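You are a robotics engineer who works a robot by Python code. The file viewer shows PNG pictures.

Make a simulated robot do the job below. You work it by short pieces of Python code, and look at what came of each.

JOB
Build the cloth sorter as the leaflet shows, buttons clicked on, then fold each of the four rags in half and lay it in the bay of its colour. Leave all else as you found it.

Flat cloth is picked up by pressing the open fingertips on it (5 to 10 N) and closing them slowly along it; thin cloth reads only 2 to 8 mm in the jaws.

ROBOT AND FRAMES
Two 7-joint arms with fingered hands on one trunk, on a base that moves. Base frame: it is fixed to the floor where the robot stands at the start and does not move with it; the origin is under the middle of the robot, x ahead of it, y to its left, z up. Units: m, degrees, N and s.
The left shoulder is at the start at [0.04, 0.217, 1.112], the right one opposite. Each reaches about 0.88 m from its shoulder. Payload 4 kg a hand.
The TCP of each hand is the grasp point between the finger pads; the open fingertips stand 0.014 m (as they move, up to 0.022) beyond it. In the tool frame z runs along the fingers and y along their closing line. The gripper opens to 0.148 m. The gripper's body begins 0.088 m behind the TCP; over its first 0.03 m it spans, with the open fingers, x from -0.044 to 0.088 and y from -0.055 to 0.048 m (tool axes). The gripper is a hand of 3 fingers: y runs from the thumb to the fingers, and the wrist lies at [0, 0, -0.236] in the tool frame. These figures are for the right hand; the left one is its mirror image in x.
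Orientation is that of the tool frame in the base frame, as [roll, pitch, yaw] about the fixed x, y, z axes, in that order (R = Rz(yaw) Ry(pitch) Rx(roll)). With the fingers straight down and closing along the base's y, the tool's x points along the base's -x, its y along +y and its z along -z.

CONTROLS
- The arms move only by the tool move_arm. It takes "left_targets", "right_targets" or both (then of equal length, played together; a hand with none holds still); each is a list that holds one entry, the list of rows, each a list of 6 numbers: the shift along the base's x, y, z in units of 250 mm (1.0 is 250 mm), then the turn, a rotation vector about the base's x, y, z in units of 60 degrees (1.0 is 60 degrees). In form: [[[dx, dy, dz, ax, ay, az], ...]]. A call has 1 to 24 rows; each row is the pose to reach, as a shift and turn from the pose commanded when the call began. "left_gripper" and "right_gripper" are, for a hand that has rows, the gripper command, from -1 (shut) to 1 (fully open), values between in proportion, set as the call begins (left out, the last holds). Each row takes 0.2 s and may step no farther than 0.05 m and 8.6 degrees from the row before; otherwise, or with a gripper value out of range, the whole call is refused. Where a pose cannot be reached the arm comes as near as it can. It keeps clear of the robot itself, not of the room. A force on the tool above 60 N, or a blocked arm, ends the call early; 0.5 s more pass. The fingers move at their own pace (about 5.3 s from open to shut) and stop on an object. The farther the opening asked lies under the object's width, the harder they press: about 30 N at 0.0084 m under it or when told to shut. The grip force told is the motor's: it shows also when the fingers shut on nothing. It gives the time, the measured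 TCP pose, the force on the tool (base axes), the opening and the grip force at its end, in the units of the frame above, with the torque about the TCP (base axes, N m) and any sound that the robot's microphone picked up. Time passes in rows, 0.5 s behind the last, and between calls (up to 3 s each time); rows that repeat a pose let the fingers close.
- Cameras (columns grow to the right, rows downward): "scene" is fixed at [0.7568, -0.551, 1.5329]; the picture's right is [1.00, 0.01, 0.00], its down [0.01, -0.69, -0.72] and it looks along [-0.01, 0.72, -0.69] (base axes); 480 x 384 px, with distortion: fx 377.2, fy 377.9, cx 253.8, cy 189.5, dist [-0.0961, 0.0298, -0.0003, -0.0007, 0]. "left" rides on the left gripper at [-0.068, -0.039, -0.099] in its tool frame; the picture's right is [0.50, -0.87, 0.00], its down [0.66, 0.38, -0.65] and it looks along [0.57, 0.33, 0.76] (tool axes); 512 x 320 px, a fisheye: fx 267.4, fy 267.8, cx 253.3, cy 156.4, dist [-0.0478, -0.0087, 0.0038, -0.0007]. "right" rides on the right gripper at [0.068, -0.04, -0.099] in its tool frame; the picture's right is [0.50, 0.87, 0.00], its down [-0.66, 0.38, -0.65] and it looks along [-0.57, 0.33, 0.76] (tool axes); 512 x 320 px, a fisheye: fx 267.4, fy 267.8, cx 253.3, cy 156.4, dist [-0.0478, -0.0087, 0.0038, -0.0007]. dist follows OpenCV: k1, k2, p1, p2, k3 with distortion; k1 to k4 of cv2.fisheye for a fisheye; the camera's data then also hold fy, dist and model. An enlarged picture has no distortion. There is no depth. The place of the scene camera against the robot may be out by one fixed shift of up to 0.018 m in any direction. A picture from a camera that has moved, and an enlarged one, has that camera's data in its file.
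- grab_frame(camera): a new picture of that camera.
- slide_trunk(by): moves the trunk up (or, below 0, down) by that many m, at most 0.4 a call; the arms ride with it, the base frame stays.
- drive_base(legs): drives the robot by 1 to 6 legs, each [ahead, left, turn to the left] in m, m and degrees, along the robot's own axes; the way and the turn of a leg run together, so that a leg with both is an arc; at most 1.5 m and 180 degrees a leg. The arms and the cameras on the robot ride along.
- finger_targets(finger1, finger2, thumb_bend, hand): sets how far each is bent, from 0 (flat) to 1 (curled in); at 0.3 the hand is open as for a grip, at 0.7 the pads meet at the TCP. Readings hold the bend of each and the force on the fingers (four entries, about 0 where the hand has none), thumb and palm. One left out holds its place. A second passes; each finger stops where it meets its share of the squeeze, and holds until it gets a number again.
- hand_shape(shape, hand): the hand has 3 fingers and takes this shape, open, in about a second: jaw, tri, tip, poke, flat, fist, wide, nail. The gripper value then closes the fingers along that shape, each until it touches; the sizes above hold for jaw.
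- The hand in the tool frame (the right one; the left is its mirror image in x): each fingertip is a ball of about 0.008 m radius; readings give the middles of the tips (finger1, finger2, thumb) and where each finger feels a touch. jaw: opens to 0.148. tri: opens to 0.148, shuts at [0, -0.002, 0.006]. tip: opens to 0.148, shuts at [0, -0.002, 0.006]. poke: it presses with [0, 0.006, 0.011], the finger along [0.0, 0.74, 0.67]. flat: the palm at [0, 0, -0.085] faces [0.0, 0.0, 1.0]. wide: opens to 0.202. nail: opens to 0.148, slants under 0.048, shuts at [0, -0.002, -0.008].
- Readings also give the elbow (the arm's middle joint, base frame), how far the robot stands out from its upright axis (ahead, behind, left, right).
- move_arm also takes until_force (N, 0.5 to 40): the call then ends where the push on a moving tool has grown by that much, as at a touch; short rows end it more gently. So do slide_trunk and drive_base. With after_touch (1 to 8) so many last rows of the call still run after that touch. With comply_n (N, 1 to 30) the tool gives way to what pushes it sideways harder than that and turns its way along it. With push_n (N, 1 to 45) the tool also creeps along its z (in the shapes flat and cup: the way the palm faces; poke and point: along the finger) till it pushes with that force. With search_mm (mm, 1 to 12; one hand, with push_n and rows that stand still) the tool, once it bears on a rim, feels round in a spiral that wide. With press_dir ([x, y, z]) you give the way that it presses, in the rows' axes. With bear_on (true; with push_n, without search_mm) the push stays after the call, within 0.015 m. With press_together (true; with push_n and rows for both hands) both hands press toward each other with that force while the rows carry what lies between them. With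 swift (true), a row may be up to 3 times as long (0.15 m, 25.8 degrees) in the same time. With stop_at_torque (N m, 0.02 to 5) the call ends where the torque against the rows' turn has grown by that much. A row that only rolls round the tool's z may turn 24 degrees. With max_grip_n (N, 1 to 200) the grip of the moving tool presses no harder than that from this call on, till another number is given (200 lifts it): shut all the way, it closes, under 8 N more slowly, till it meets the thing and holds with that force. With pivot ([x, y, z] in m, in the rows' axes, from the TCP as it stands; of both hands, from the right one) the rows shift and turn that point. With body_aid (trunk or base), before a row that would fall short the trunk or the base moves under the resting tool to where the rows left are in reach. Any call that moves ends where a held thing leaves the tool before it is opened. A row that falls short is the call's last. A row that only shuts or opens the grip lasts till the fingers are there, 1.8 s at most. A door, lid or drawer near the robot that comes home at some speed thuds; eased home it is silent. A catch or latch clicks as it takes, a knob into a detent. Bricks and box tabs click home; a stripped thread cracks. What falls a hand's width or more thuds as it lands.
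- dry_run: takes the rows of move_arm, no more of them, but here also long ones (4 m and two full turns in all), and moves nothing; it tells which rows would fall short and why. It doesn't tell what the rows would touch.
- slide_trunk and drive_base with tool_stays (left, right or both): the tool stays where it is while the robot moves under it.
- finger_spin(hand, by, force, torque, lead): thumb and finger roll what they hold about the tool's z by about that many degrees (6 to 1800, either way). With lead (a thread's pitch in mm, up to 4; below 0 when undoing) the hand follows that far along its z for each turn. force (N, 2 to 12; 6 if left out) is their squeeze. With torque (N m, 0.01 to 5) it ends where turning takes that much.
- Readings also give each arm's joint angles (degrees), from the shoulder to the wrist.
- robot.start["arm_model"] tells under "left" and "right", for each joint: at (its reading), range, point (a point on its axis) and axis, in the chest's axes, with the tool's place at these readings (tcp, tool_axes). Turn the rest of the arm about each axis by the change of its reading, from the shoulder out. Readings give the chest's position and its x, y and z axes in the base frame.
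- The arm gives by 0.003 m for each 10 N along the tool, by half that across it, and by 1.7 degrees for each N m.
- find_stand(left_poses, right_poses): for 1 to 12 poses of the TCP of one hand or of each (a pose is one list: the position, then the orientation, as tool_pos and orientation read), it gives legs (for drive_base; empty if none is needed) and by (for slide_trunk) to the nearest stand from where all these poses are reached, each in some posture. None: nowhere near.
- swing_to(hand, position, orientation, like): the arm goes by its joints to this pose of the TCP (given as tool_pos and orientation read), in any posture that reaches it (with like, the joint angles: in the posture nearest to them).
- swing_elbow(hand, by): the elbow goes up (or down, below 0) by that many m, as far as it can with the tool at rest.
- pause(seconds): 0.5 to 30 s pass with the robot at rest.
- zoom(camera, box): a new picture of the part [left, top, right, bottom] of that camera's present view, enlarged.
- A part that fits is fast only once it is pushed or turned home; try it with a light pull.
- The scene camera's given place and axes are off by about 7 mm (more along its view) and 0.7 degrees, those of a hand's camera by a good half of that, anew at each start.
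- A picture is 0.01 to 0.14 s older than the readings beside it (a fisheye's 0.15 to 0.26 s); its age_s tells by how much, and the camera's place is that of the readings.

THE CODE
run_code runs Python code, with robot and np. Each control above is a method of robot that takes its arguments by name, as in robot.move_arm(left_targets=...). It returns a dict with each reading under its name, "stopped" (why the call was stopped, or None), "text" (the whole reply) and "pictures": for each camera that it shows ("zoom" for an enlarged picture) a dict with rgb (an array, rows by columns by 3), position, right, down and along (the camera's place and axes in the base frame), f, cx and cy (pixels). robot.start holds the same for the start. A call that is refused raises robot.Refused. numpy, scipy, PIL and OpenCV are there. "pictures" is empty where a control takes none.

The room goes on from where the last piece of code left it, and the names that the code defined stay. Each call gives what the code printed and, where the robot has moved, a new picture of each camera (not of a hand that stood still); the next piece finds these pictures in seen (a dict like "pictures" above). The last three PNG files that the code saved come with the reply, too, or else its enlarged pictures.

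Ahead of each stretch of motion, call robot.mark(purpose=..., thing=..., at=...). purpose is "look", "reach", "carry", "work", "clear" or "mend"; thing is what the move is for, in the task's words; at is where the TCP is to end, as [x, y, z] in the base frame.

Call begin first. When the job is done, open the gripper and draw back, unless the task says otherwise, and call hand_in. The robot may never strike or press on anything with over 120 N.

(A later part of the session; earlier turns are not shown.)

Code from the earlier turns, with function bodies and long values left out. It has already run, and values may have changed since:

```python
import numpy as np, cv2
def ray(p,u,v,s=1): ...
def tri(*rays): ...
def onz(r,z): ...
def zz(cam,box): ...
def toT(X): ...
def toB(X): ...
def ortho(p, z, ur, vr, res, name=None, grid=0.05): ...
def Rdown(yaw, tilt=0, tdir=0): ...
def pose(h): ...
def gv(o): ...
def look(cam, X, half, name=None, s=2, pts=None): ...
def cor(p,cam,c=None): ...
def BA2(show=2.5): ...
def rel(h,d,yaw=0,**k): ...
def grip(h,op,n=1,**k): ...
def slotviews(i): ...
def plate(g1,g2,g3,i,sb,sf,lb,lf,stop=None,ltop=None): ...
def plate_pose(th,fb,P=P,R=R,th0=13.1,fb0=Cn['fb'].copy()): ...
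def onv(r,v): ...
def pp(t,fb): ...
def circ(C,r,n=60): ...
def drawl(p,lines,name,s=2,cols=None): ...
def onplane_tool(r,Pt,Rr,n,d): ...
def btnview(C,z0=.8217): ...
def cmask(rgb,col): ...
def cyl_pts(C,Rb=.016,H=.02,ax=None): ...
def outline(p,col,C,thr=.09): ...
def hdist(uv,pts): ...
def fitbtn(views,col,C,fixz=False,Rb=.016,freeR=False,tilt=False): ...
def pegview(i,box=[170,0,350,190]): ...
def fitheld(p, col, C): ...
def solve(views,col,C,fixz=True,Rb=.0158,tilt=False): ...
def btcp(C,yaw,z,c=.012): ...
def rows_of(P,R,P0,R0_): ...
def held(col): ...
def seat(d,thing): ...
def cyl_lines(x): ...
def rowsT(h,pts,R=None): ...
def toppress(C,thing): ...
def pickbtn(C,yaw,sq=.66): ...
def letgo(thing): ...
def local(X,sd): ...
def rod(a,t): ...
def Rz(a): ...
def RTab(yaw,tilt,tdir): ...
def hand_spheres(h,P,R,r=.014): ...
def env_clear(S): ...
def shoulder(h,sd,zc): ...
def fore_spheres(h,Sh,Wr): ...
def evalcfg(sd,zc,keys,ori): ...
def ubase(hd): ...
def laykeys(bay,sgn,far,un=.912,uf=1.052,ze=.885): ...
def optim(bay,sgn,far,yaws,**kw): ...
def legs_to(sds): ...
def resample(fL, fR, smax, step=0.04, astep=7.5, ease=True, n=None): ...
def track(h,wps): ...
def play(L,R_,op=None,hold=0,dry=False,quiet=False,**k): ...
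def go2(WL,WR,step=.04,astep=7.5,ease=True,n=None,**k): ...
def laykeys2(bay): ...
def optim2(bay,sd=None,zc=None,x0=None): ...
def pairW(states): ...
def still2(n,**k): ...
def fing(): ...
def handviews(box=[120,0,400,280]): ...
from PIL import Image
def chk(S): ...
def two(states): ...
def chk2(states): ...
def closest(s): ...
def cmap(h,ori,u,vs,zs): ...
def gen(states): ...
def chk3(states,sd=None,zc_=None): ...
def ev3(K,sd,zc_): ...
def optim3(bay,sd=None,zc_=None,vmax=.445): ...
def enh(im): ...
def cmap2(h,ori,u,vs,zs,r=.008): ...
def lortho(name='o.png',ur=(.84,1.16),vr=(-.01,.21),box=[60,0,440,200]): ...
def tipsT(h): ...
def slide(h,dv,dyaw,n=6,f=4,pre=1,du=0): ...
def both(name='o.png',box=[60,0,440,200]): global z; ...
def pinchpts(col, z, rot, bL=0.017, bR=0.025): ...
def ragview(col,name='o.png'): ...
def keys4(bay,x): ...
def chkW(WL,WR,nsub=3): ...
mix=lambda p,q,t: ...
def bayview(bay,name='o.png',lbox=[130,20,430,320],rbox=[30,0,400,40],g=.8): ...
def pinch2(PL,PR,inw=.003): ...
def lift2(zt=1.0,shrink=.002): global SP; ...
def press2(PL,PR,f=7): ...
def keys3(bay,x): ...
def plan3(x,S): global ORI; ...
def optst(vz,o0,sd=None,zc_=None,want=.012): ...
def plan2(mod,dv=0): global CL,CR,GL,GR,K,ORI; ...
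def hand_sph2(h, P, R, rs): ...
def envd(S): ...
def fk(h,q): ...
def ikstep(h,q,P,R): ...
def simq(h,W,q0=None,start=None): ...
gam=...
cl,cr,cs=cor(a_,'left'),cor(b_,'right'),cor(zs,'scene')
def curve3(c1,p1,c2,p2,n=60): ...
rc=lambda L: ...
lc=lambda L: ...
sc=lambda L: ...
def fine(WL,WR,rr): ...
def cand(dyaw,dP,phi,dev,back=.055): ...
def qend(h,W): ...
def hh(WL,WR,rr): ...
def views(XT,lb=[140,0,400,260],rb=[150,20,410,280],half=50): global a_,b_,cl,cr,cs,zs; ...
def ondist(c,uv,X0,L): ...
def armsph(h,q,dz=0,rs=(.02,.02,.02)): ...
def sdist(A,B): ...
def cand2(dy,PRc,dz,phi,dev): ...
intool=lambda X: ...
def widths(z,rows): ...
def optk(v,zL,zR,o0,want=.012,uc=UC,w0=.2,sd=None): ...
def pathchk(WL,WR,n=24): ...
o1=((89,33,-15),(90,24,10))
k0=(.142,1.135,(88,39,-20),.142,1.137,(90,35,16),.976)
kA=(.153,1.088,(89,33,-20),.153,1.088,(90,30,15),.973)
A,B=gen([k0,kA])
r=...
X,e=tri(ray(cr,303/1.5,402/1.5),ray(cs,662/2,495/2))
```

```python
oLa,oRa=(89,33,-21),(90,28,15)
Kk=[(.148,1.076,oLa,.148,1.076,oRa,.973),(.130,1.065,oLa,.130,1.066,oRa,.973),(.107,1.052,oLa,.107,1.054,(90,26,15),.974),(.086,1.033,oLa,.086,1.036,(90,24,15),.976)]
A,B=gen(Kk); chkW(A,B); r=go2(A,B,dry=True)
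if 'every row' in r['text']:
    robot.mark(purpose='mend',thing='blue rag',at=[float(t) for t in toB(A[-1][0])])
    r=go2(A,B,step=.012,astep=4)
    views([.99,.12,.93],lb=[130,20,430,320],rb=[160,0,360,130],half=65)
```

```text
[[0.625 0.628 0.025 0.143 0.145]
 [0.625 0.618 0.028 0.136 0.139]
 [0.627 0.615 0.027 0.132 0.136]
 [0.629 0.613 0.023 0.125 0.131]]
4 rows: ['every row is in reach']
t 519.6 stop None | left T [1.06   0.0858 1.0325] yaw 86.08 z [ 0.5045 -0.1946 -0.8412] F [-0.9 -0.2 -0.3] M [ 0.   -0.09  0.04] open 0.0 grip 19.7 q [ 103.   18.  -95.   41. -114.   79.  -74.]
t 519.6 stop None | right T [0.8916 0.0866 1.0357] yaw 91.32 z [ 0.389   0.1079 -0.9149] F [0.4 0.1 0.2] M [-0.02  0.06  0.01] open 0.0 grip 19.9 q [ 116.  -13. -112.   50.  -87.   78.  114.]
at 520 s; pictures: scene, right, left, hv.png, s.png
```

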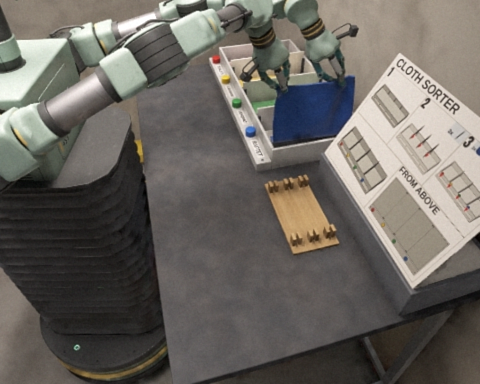

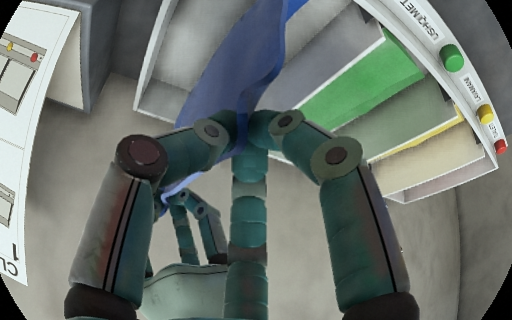

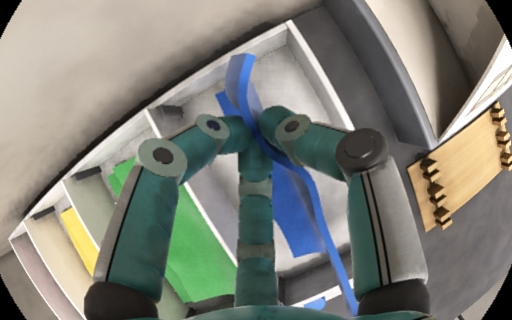

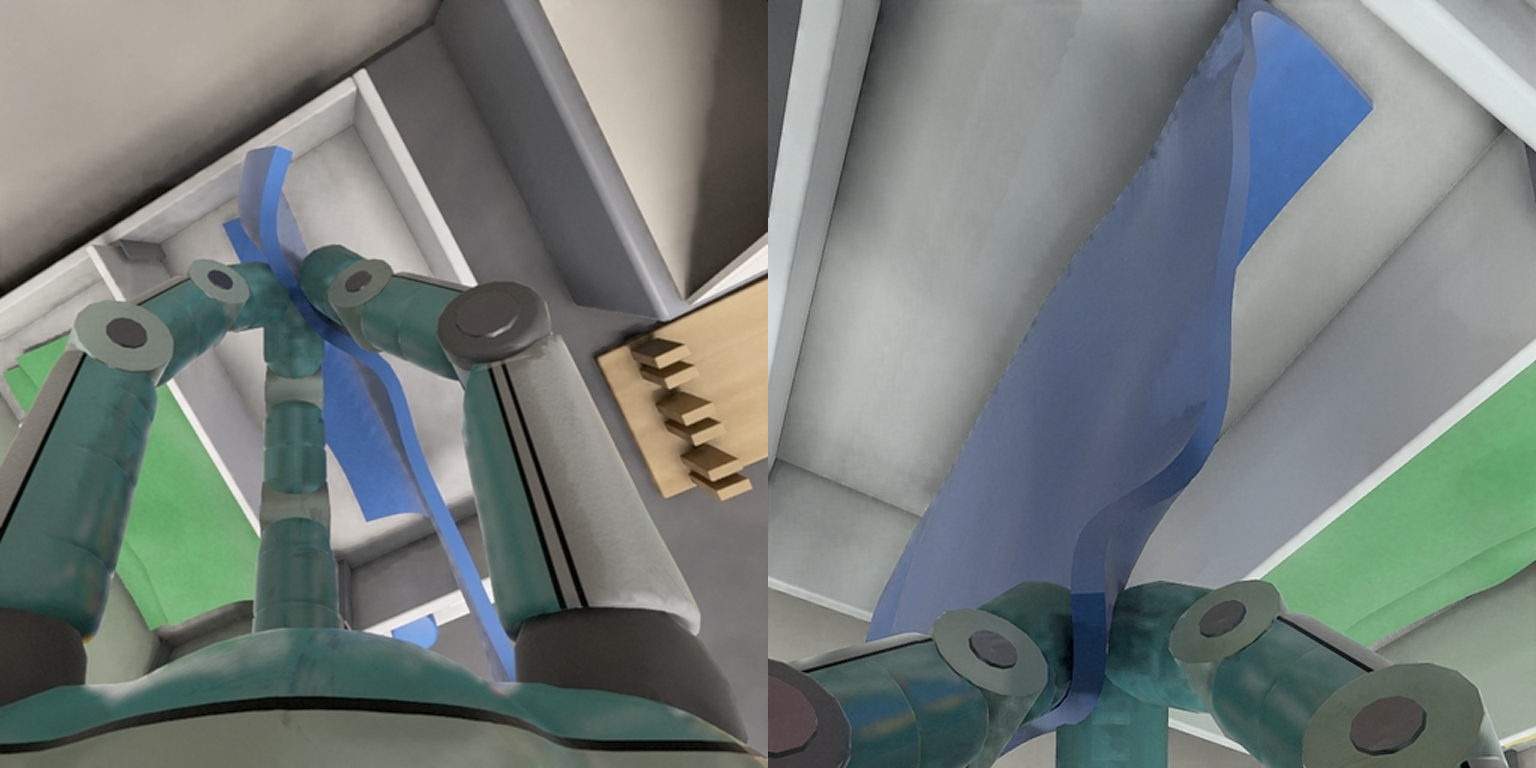

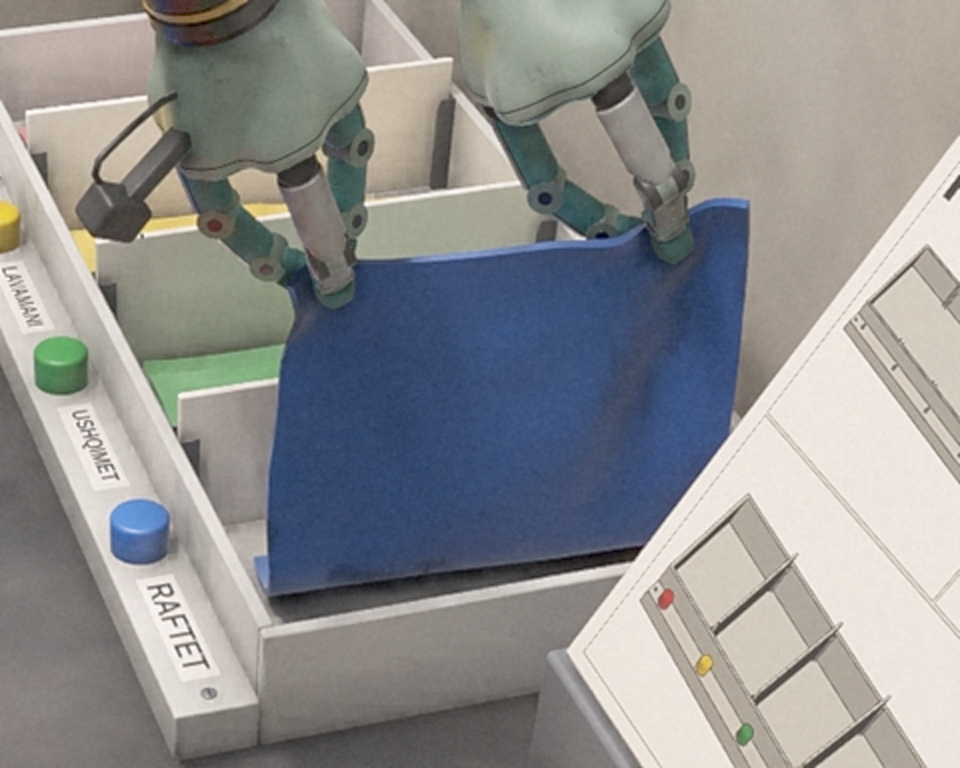

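```python
for nm,c,uv in (('near corner L',cl,(366/1.5,521/1.5)),('near corner R',cr,(604/1.5,107/1.5)),('far corner L',cl,(224/1.5,223/1.5)),('edge L',cl,(328/1.5,447/1.5)),('edge R',cr,(470/1.5,262/1.5))):
    print(nm,toT(onz(ray(c,*uv),.83)).round(4))
zl,zr=bayview(1,rbox=[160,0,360,130])
```

```text
near corner L [0.8825 0.1427 0.83  ]
near corner R [0.8838 0.1424 0.83  ]
far corner L [1.1264 0.1249 0.83  ]
edge L [0.9473 0.1398 0.83  ]
edge R [0.9413 0.1382 0.83  ]
at 523 s; pictures: o.png
```

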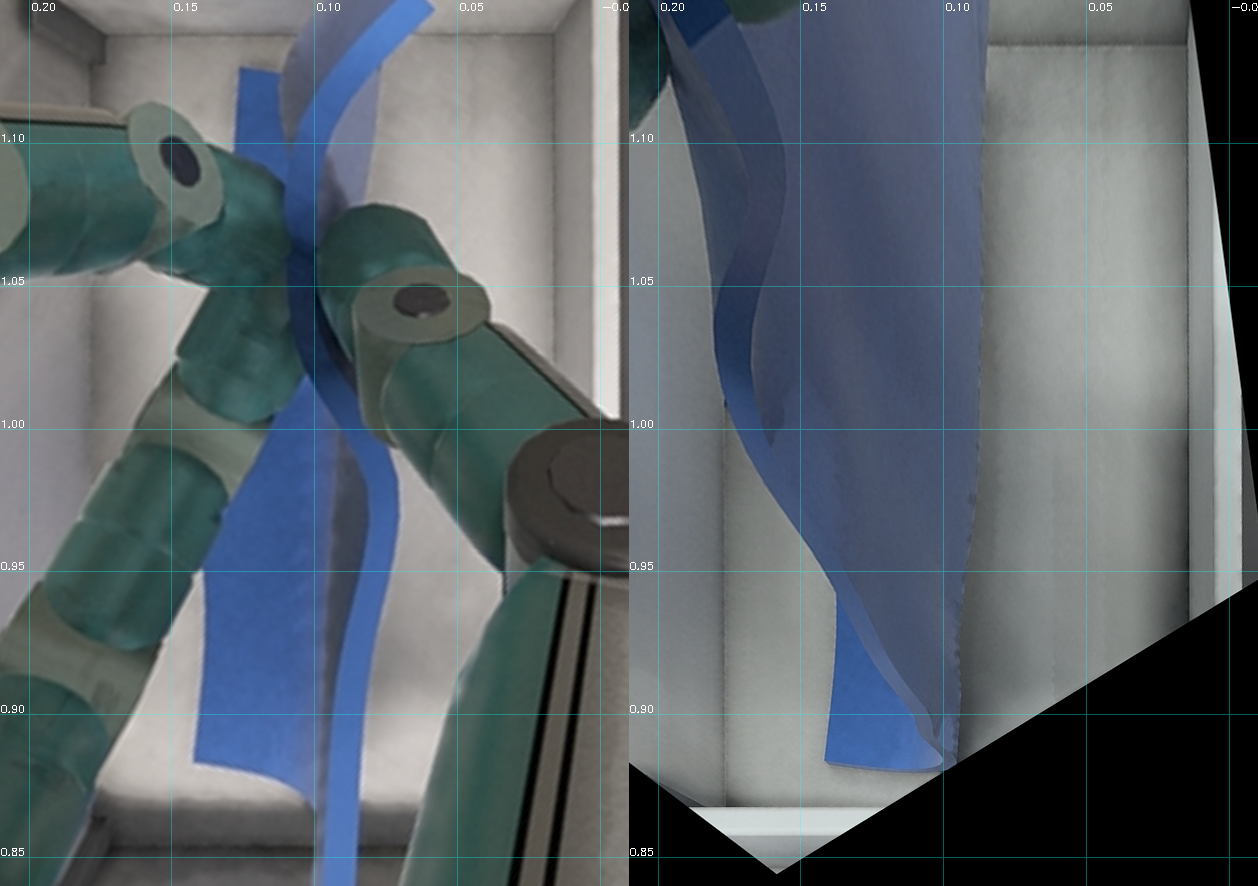

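```python
kE=optk(.108,.885,.889,((88,34,-20),(87,23,15)),uc=.993)
oLe,oRe=kE[2],kE[5]
Kk=[(.064,1.005,(89,35,-21),.068,1.008,(90,24,15),.982),(.047,.975,(88,37,-21),.053,.978,(90,24,15),.988),(.039,.948,(88,38,-21),.047,.952,(90,24,14),.991),(.049,.923,(88,37,-21),.057,.928,(89,24,14),.993),(.078,.899,mix((88,37,-21),oLe,.6),.085,.904,mix((89,24,14),oRe,.6),.993),(.106,.885,oLe,.112,.890,oRe,.993)]
A,B=gen(Kk); chkW(A,B); r=go2(A,B,dry=True,step=.014)
if 'every row' in r['text']:
    robot.mark(purpose='mend',thing='blue rag',at=[float(t) for t in toB(A[-1][0])])
    r=go2(A,B,step=.014,astep=4)
    views([.99,.10,.87],lb=[130,20,430,320],rb=[150,0,450,300],half=50)
    ims=[ortho(c,.832,(.84,1.15),(-.01,.21),.00035) for c in (cl,cr)]; Image.fromarray(gam(np.hstack(ims),.8)).save('o.png')
```

```text
(0.108, 0.885, 0.889) [ 88.  34. -22.  87.  22.  17.] [[0.628 0.628 0.022 0.021 0.012]]
[[0.629 0.607 0.02  0.109 0.106]
 [0.628 0.604 0.018 0.074 0.077]
 [0.629 0.602 0.015 0.047 0.051]
 [0.63  0.605 0.014 0.03  0.036]
 [0.63  0.617 0.016 0.036 0.022]
 [0.628 0.63  0.017 0.023 0.013]]
16 rows: ['every row is in reach']
t 531.1 stop None | left T [1.077  0.1061 0.8852] yaw 84.90 z [ 0.5219 -0.207  -0.8275] F [-1.  -0.8  0. ] M [ 0.1  -0.1   0.11] open 0.0 grip 19.9 q [  89.   21.  -94.   44. -115.   62.  -68.]
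t 531.1 stop None | right T [0.9087 0.1112 0.8904] yaw 87.98 z [ 0.3616  0.1012 -0.9268] F [ 0.1  0.5 -0.2] M [-0.08 -0.04 -0.01] open 0.0 grip 20.0 q [ 100.  -20. -116.   41.  -92.   69.  120.]
at 531 s; pictures: scene, right, left, hv.png, s.png, o.png
```

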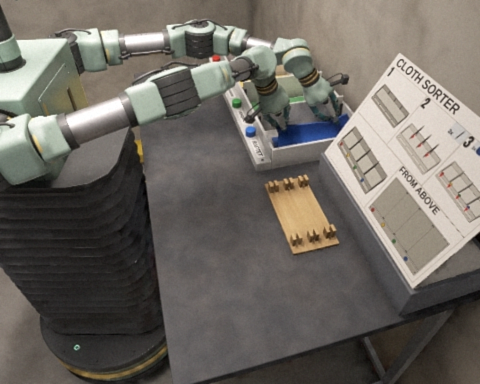

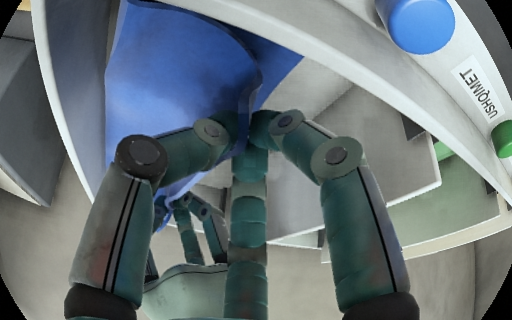

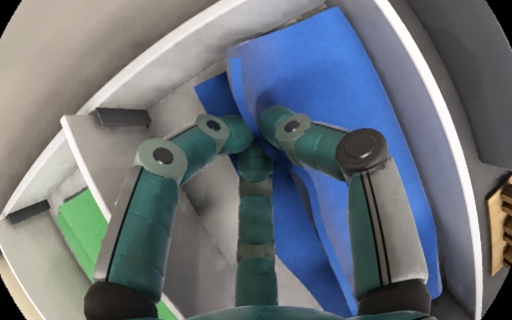

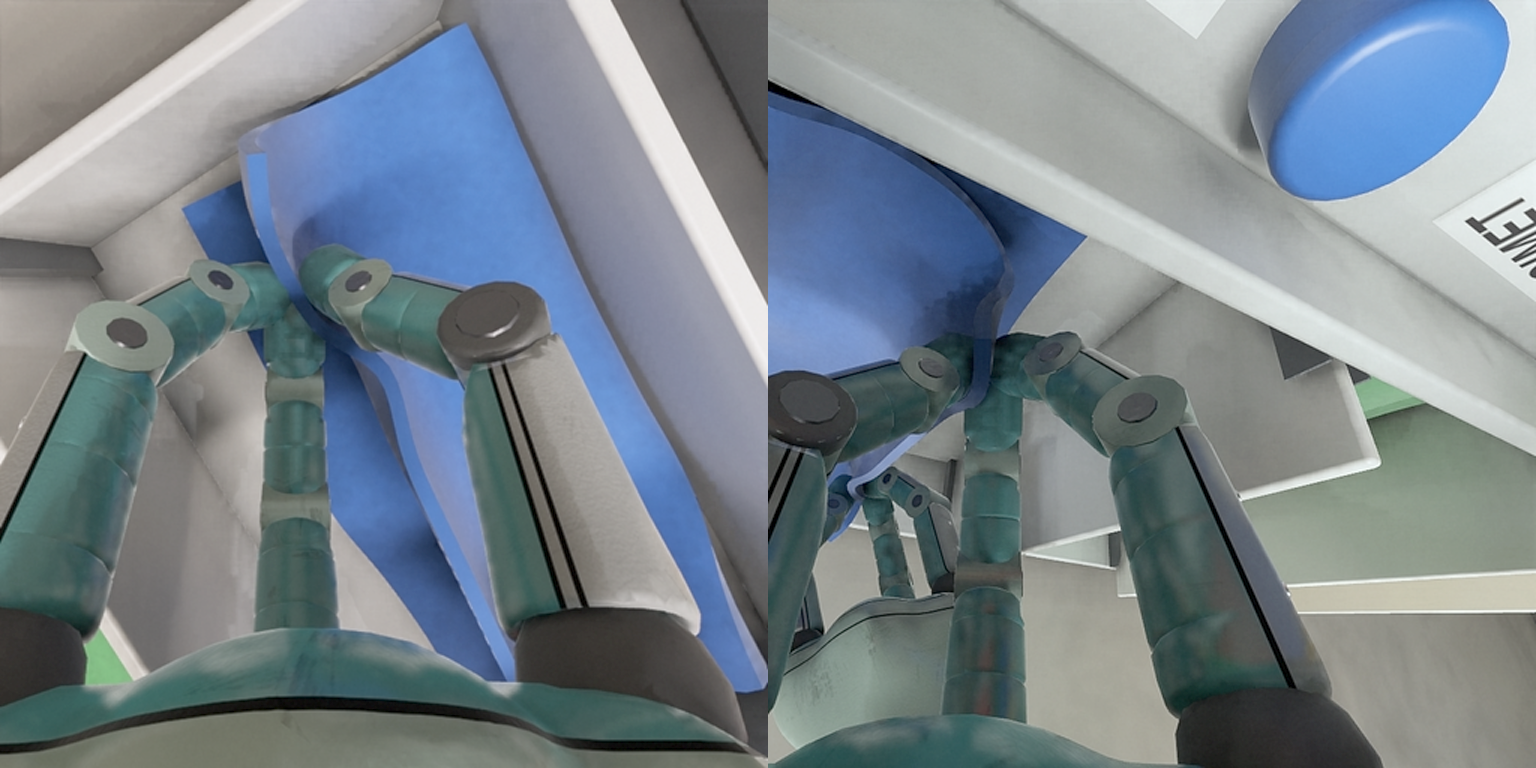

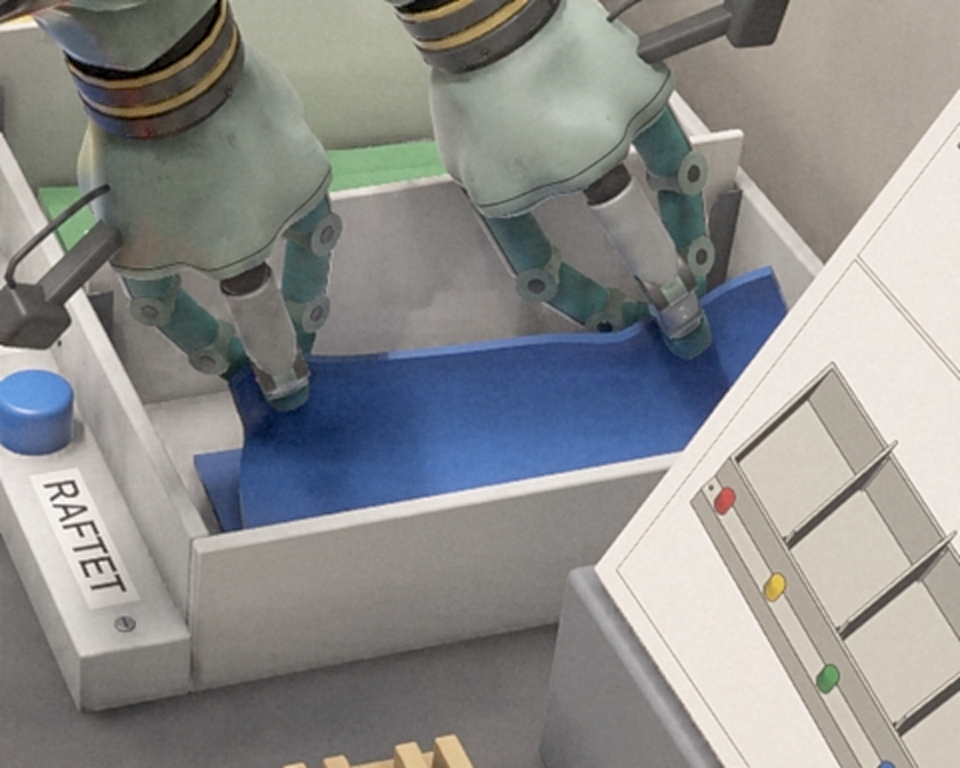

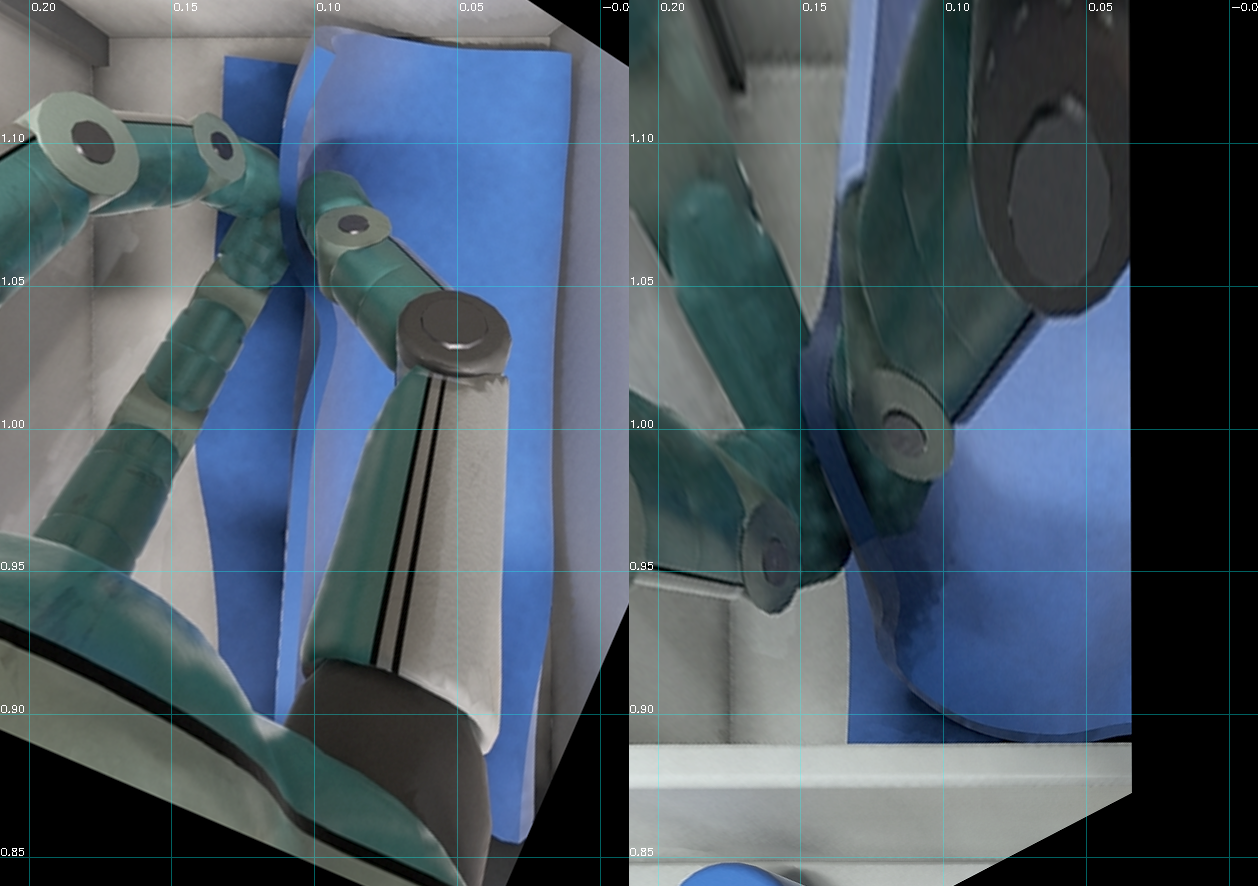

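```python
robot.mark(purpose='clear',thing='blue rag',at=[float(t) for t in toB([1.045,.12,1.05])])
still2(4,left_gripper=gv(.026),right_gripper=gv(.024))
PLn,RLn=pose('left'); PRn,RRn=pose('right'); PLn=toT(PLn); PRn=toT(PRn)
WL=[(PLn+[-.003,.006,.04],RLn),(np.array([1.05,.115,1.04]),RLn)]
WR=[(PRn+[0,.005,.04],RRn),(np.array([.89,.10,1.05]),Rdown(91,24,15))]
chkW(WL,WR)
r=go2(WL,WR,step=.025)
zl,zr=bayview(1)
Image.fromarray(np.hstack([cv2.resize(zl['rgb'],(768,768),interpolation=cv2.INTER_CUBIC),cv2.resize(zr['rgb'],(768,768),interpolation=cv2.INTER_CUBIC)])).save('hv.png')
look('scene',[.99,.1,.85],45,'s.png')
```

```text
t 532.9 stop None | left T [1.077  0.106  0.8851] yaw 84.90 z [ 0.5219 -0.207  -0.8275] F [-0.9 -1.1 -0.1] M [ 0.16 -0.14  0.14] open 0.0257 grip 0.0 q [  89.   21.  -94.   44. -115.   62.  -68.]
t 532.9 stop None | right T [0.9087 0.1111 0.8906] yaw 87.98 z [ 0.3616  0.1012 -0.9268] F [-0.1  0.4  0.1] M [-0.09 -0.02 -0.04] open 0.0247 grip 0.0 q [ 100.  -20. -116.   41.  -92.   69.  120.]
[[0.622 0.632 0.016 0.026 0.038]
 [0.611 0.62  0.032 0.117 0.136]]
t 535.1 stop None | left T [1.0497 0.1148 1.0399] yaw 84.90 z [ 0.5219 -0.207  -0.8275] F [-1.1 -0.3 -0.7] M [ 0.03 -0.22  0.07] open 0.0257 grip 0.0 q [ 105.   25.  -96.   53. -114.   78.  -70.]
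t 535.1 stop None | right T [0.8894 0.1003 1.0497] yaw 91.96 z [ 0.3877  0.1064 -0.9156] F [0.3 0.3 0.1] M [-0.05  0.04  0.  ] open 0.0247 grip 0.0 q [ 116.  -15. -111.   46.  -88.   80.  111.]
at 535 s; pictures: scene, right, left, o.png, hv.png, s.png
```

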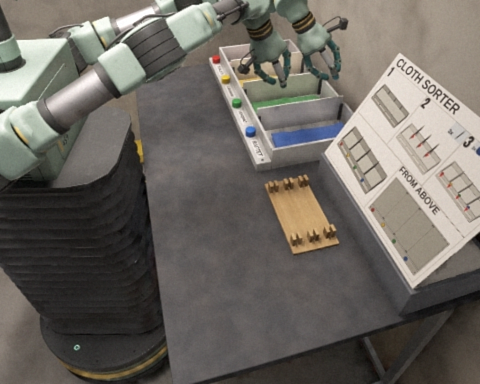

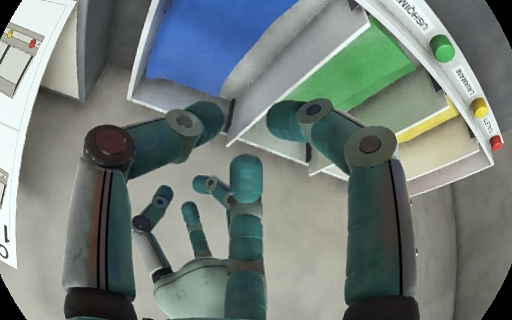

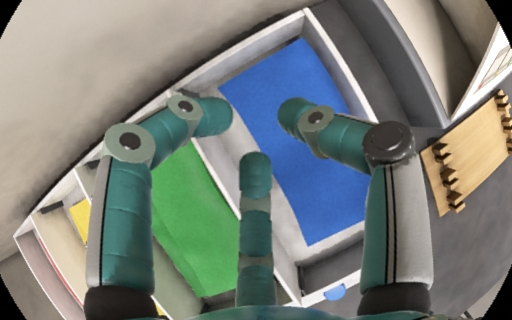

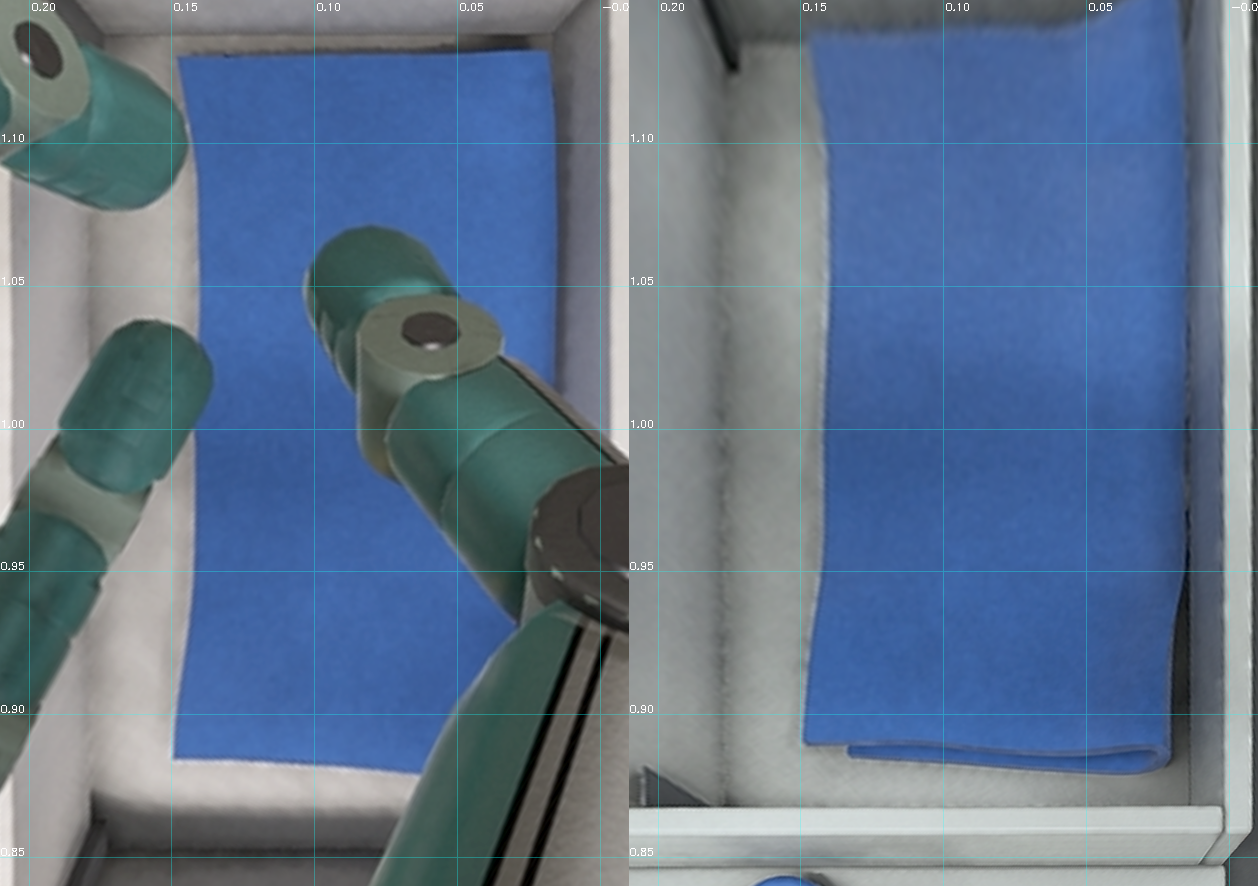

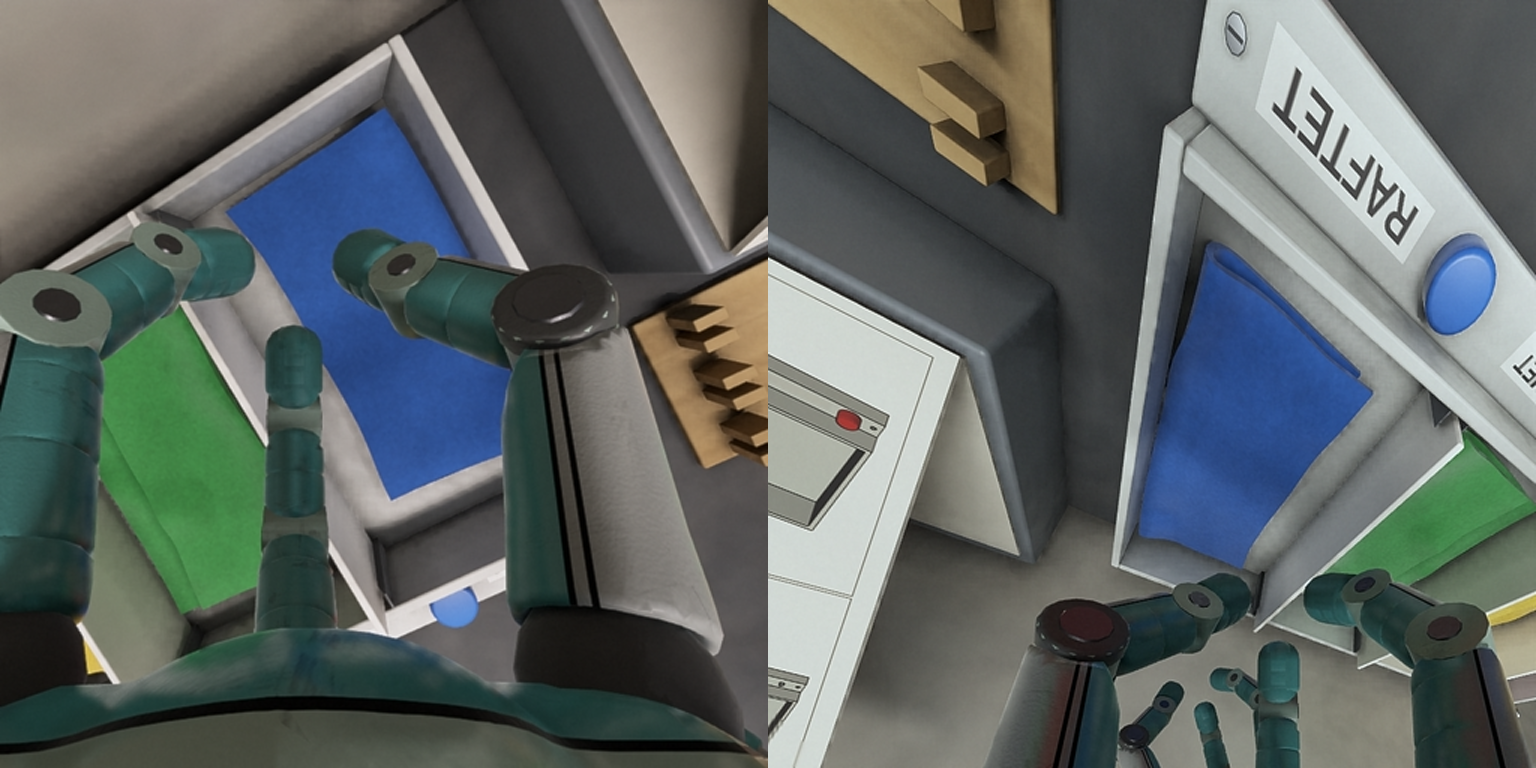

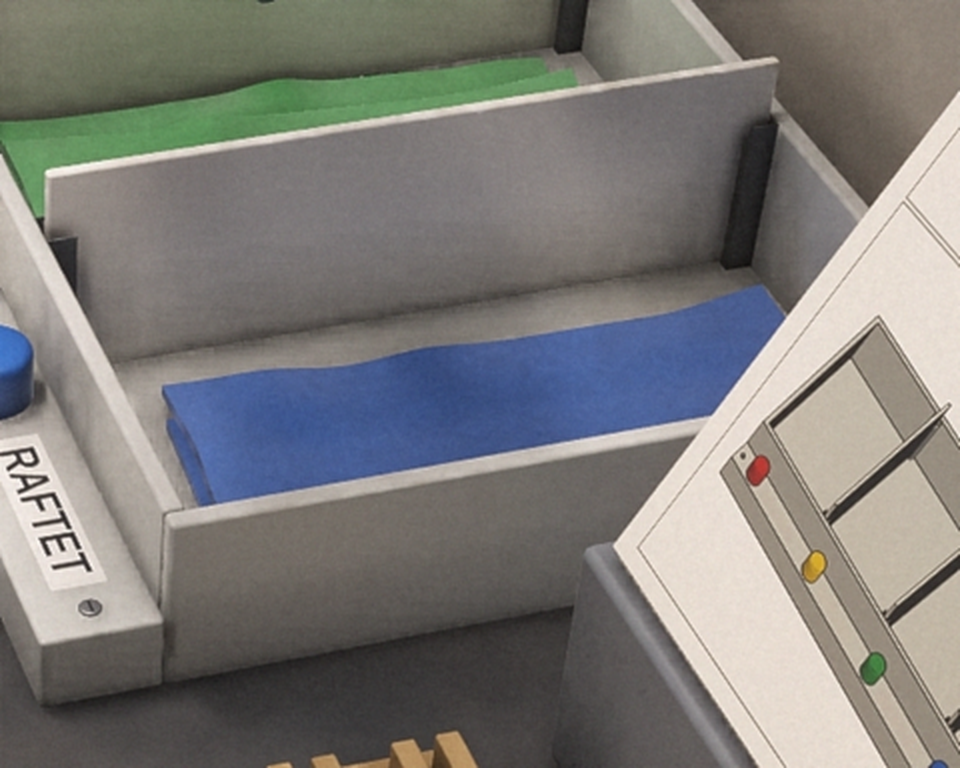

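```python
WL=[(np.array([.95,.22,1.08]),Rdown(92,26,-15)),(np.array([.70,.27,1.08]),Rdown(90,12,-15))]
WR=[(np.array([.78,0,1.08]),Rdown(95,20,10)),(np.array([.62,-.13,1.08]),Rdown(100,10,0))]
chkW(WL,WR); r=go2(WL,WR,dry=True)
if 'every row' in r['text']:
    robot.mark(purpose='clear',thing='cloth sorter',at=[float(t) for t in toB(WL[-1][0])])
    r=go2(WL,WR,step=.04,op=.148)
zs=look('scene',[.97,.33,.87],80,'s.png')
a_=zz('left',[100,0,480,220]); Image.fromarray(cv2.resize(a_['rgb'],None,fx=2,fy=2,interpolation=cv2.INTER_CUBIC)).save('hv.png')
now=robot.grab_frame(camera='scene')['pictures']['scene']['rgb']; st0=robot.start['pictures']['scene']['rgb']
Image.fromarray(cv2.resize(np.hstack([st0,now]),None,fx=1.6,fy=1.6,interpolation=cv2.INTER_CUBIC)).save('cmp.png')
```

```text
[[0.542 0.517 0.172 0.153 0.185]
 [0.371 0.397 0.3   0.215 0.298]]
12 rows: ['every row is in reach']
t 538.8 stop None | left T [0.6995 0.2703 1.08  ] yaw 89.68 z [ 0.1994 -0.0614 -0.978 ] F [ 0.3 -0.3 -0.4] M [0.06 0.03 0.02] open 0.1478 grip 0.0 q [ 132.   62. -100.  123. -108.  117.  -54.]
t 538.8 stop None | right T [ 0.6206 -0.13    1.0804] yaw 100.00 z [ 0.1761  0.0018 -0.9844] F [-0.3  0.7  0.1] M [-0.12 -0.05 -0.01] open 0.1474 grip 0.0 q [ 139.   31. -113.  117.  -85.   87.  116.]
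at 539 s; pictures: scene, right, left, s.png, hv.png, cmp.png
```

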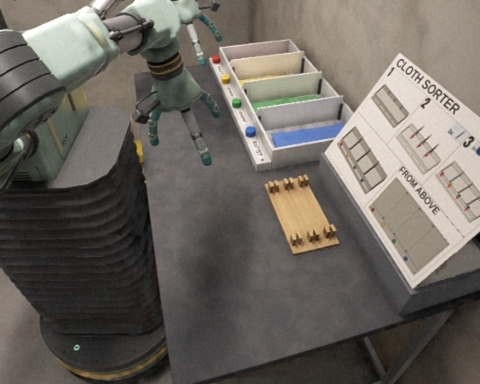

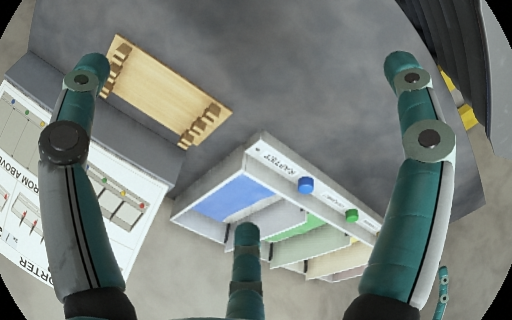

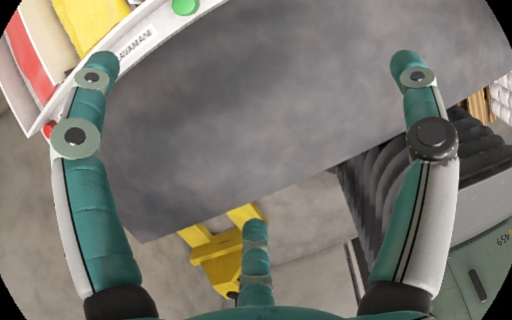

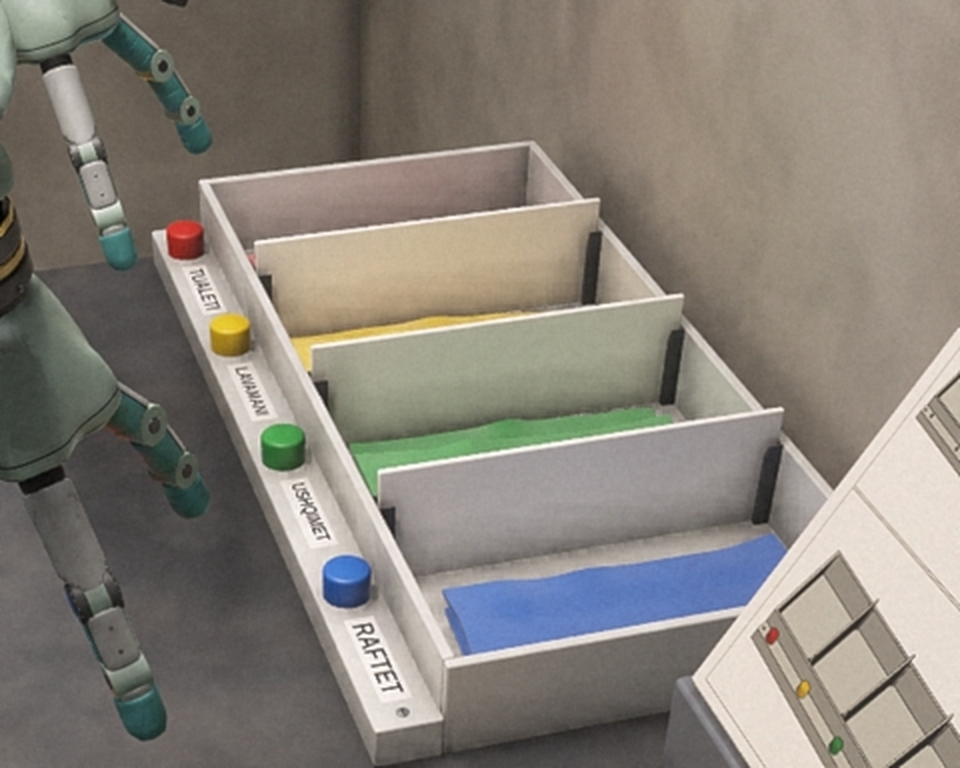

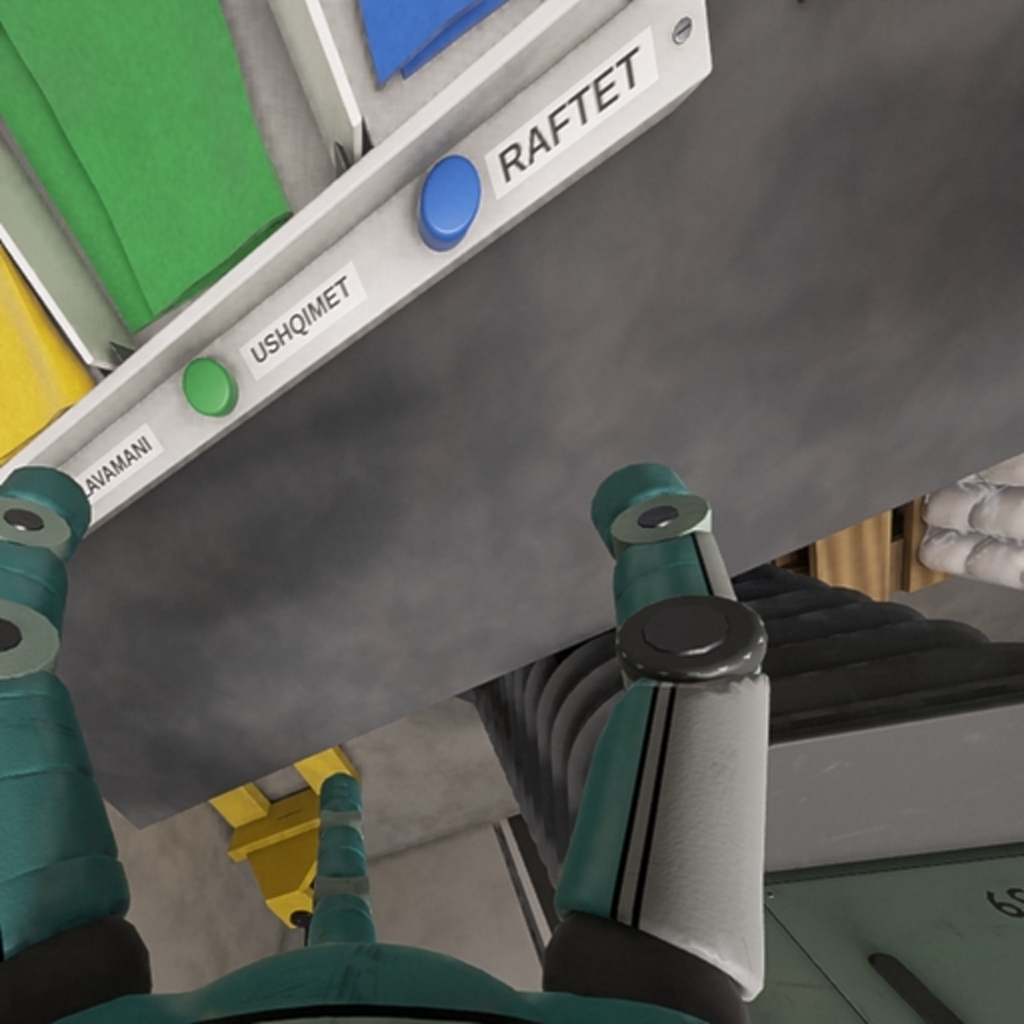

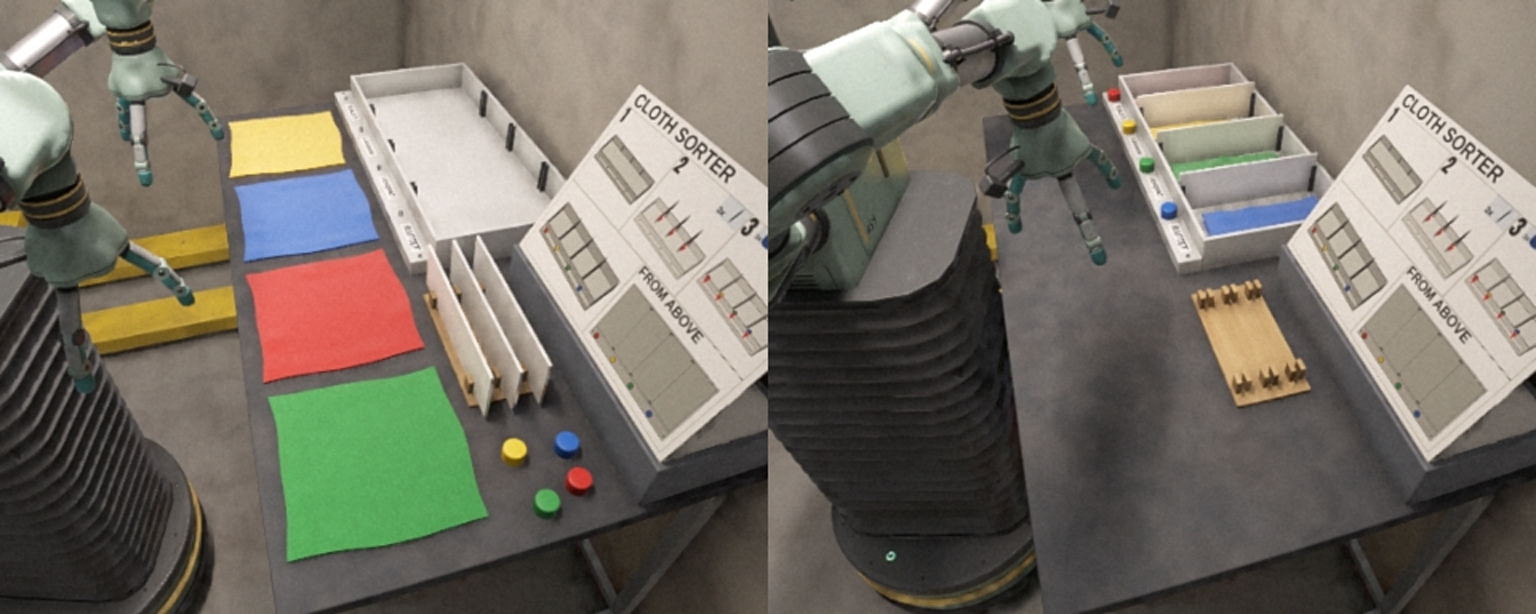

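```python
a_=zz('left',[0,0,150,150]); b_=zz('right',[0,90,170,260])
Image.fromarray(np.hstack([cv2.resize(gam(p['rgb'],.85),(760,760),interpolation=cv2.INTER_CUBIC) for p in (a_,b_)])).save('hv.png')
z=zz('scene',[325,110,480,290]); Image.fromarray(cv2.resize(z['rgb'],None,fx=2,fy=2,interpolation=cv2.INTER_CUBIC)).save('s.png')
```

```text
at 539 s; pictures: hv.png, s.png
```

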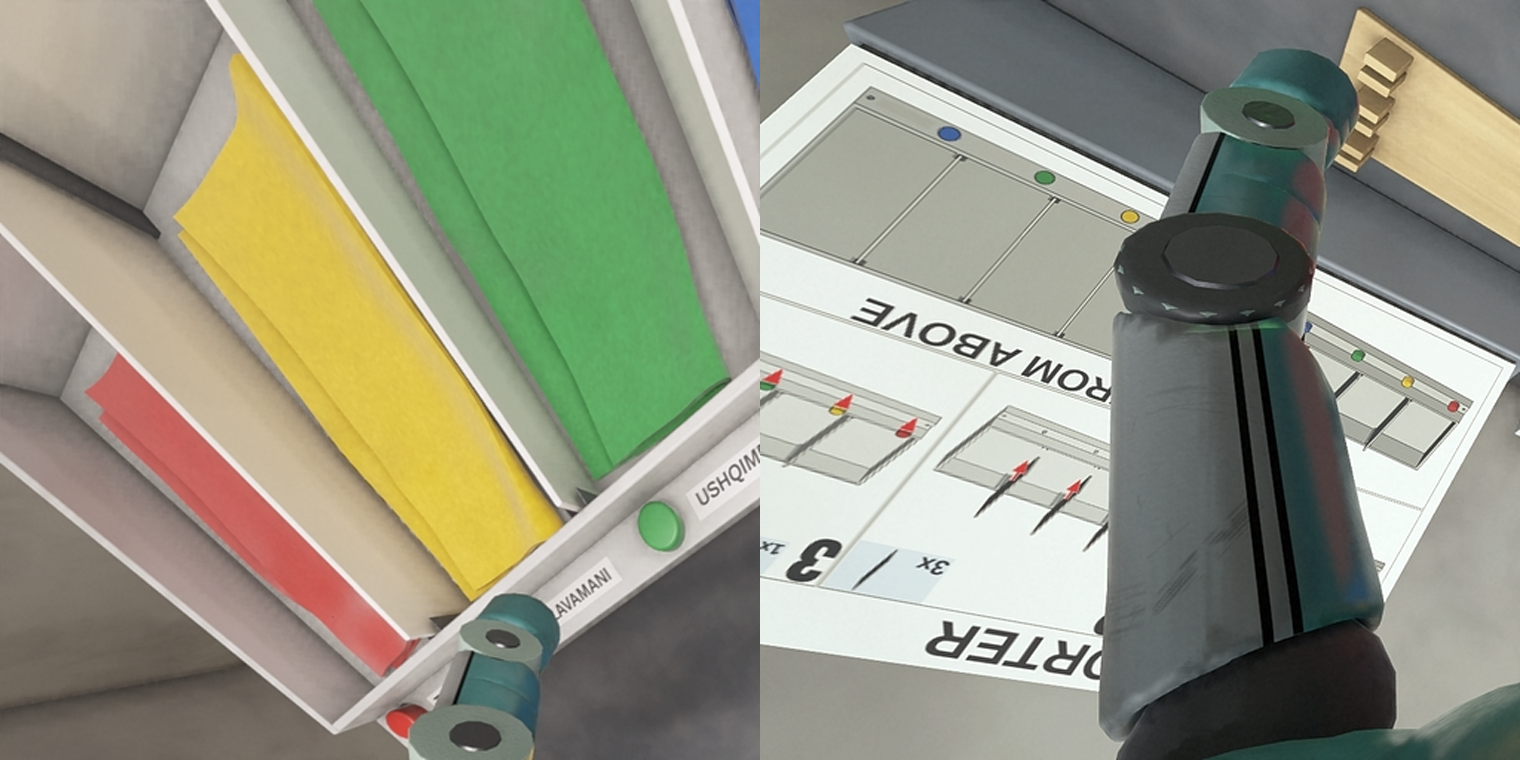

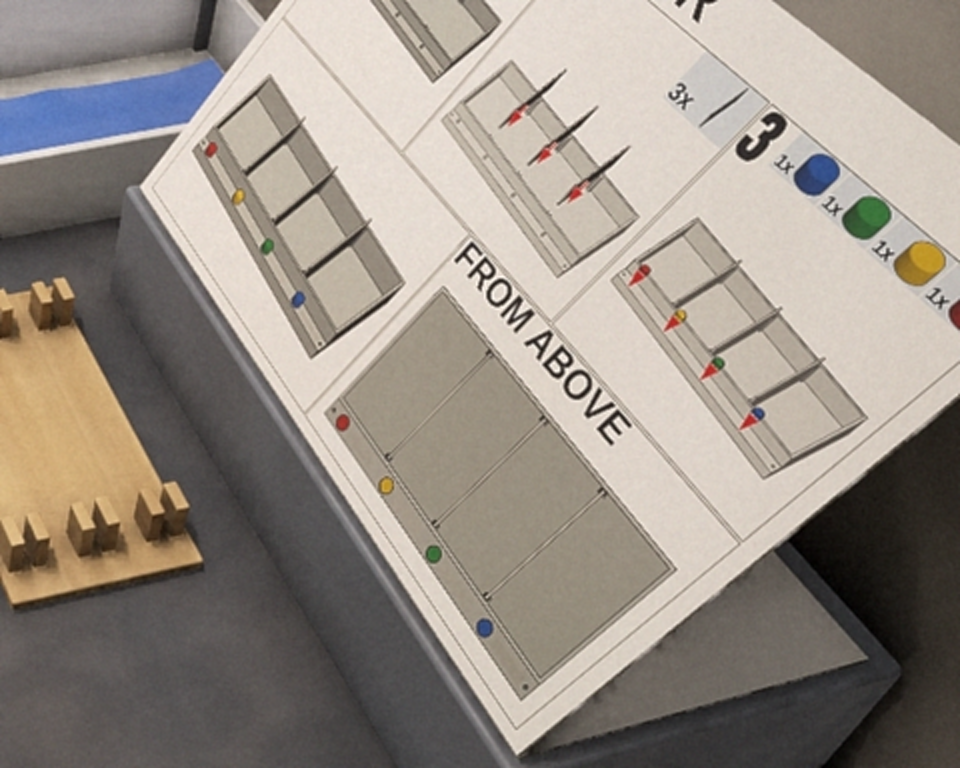

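Request:
hand_in()

```text
Handed in.
```

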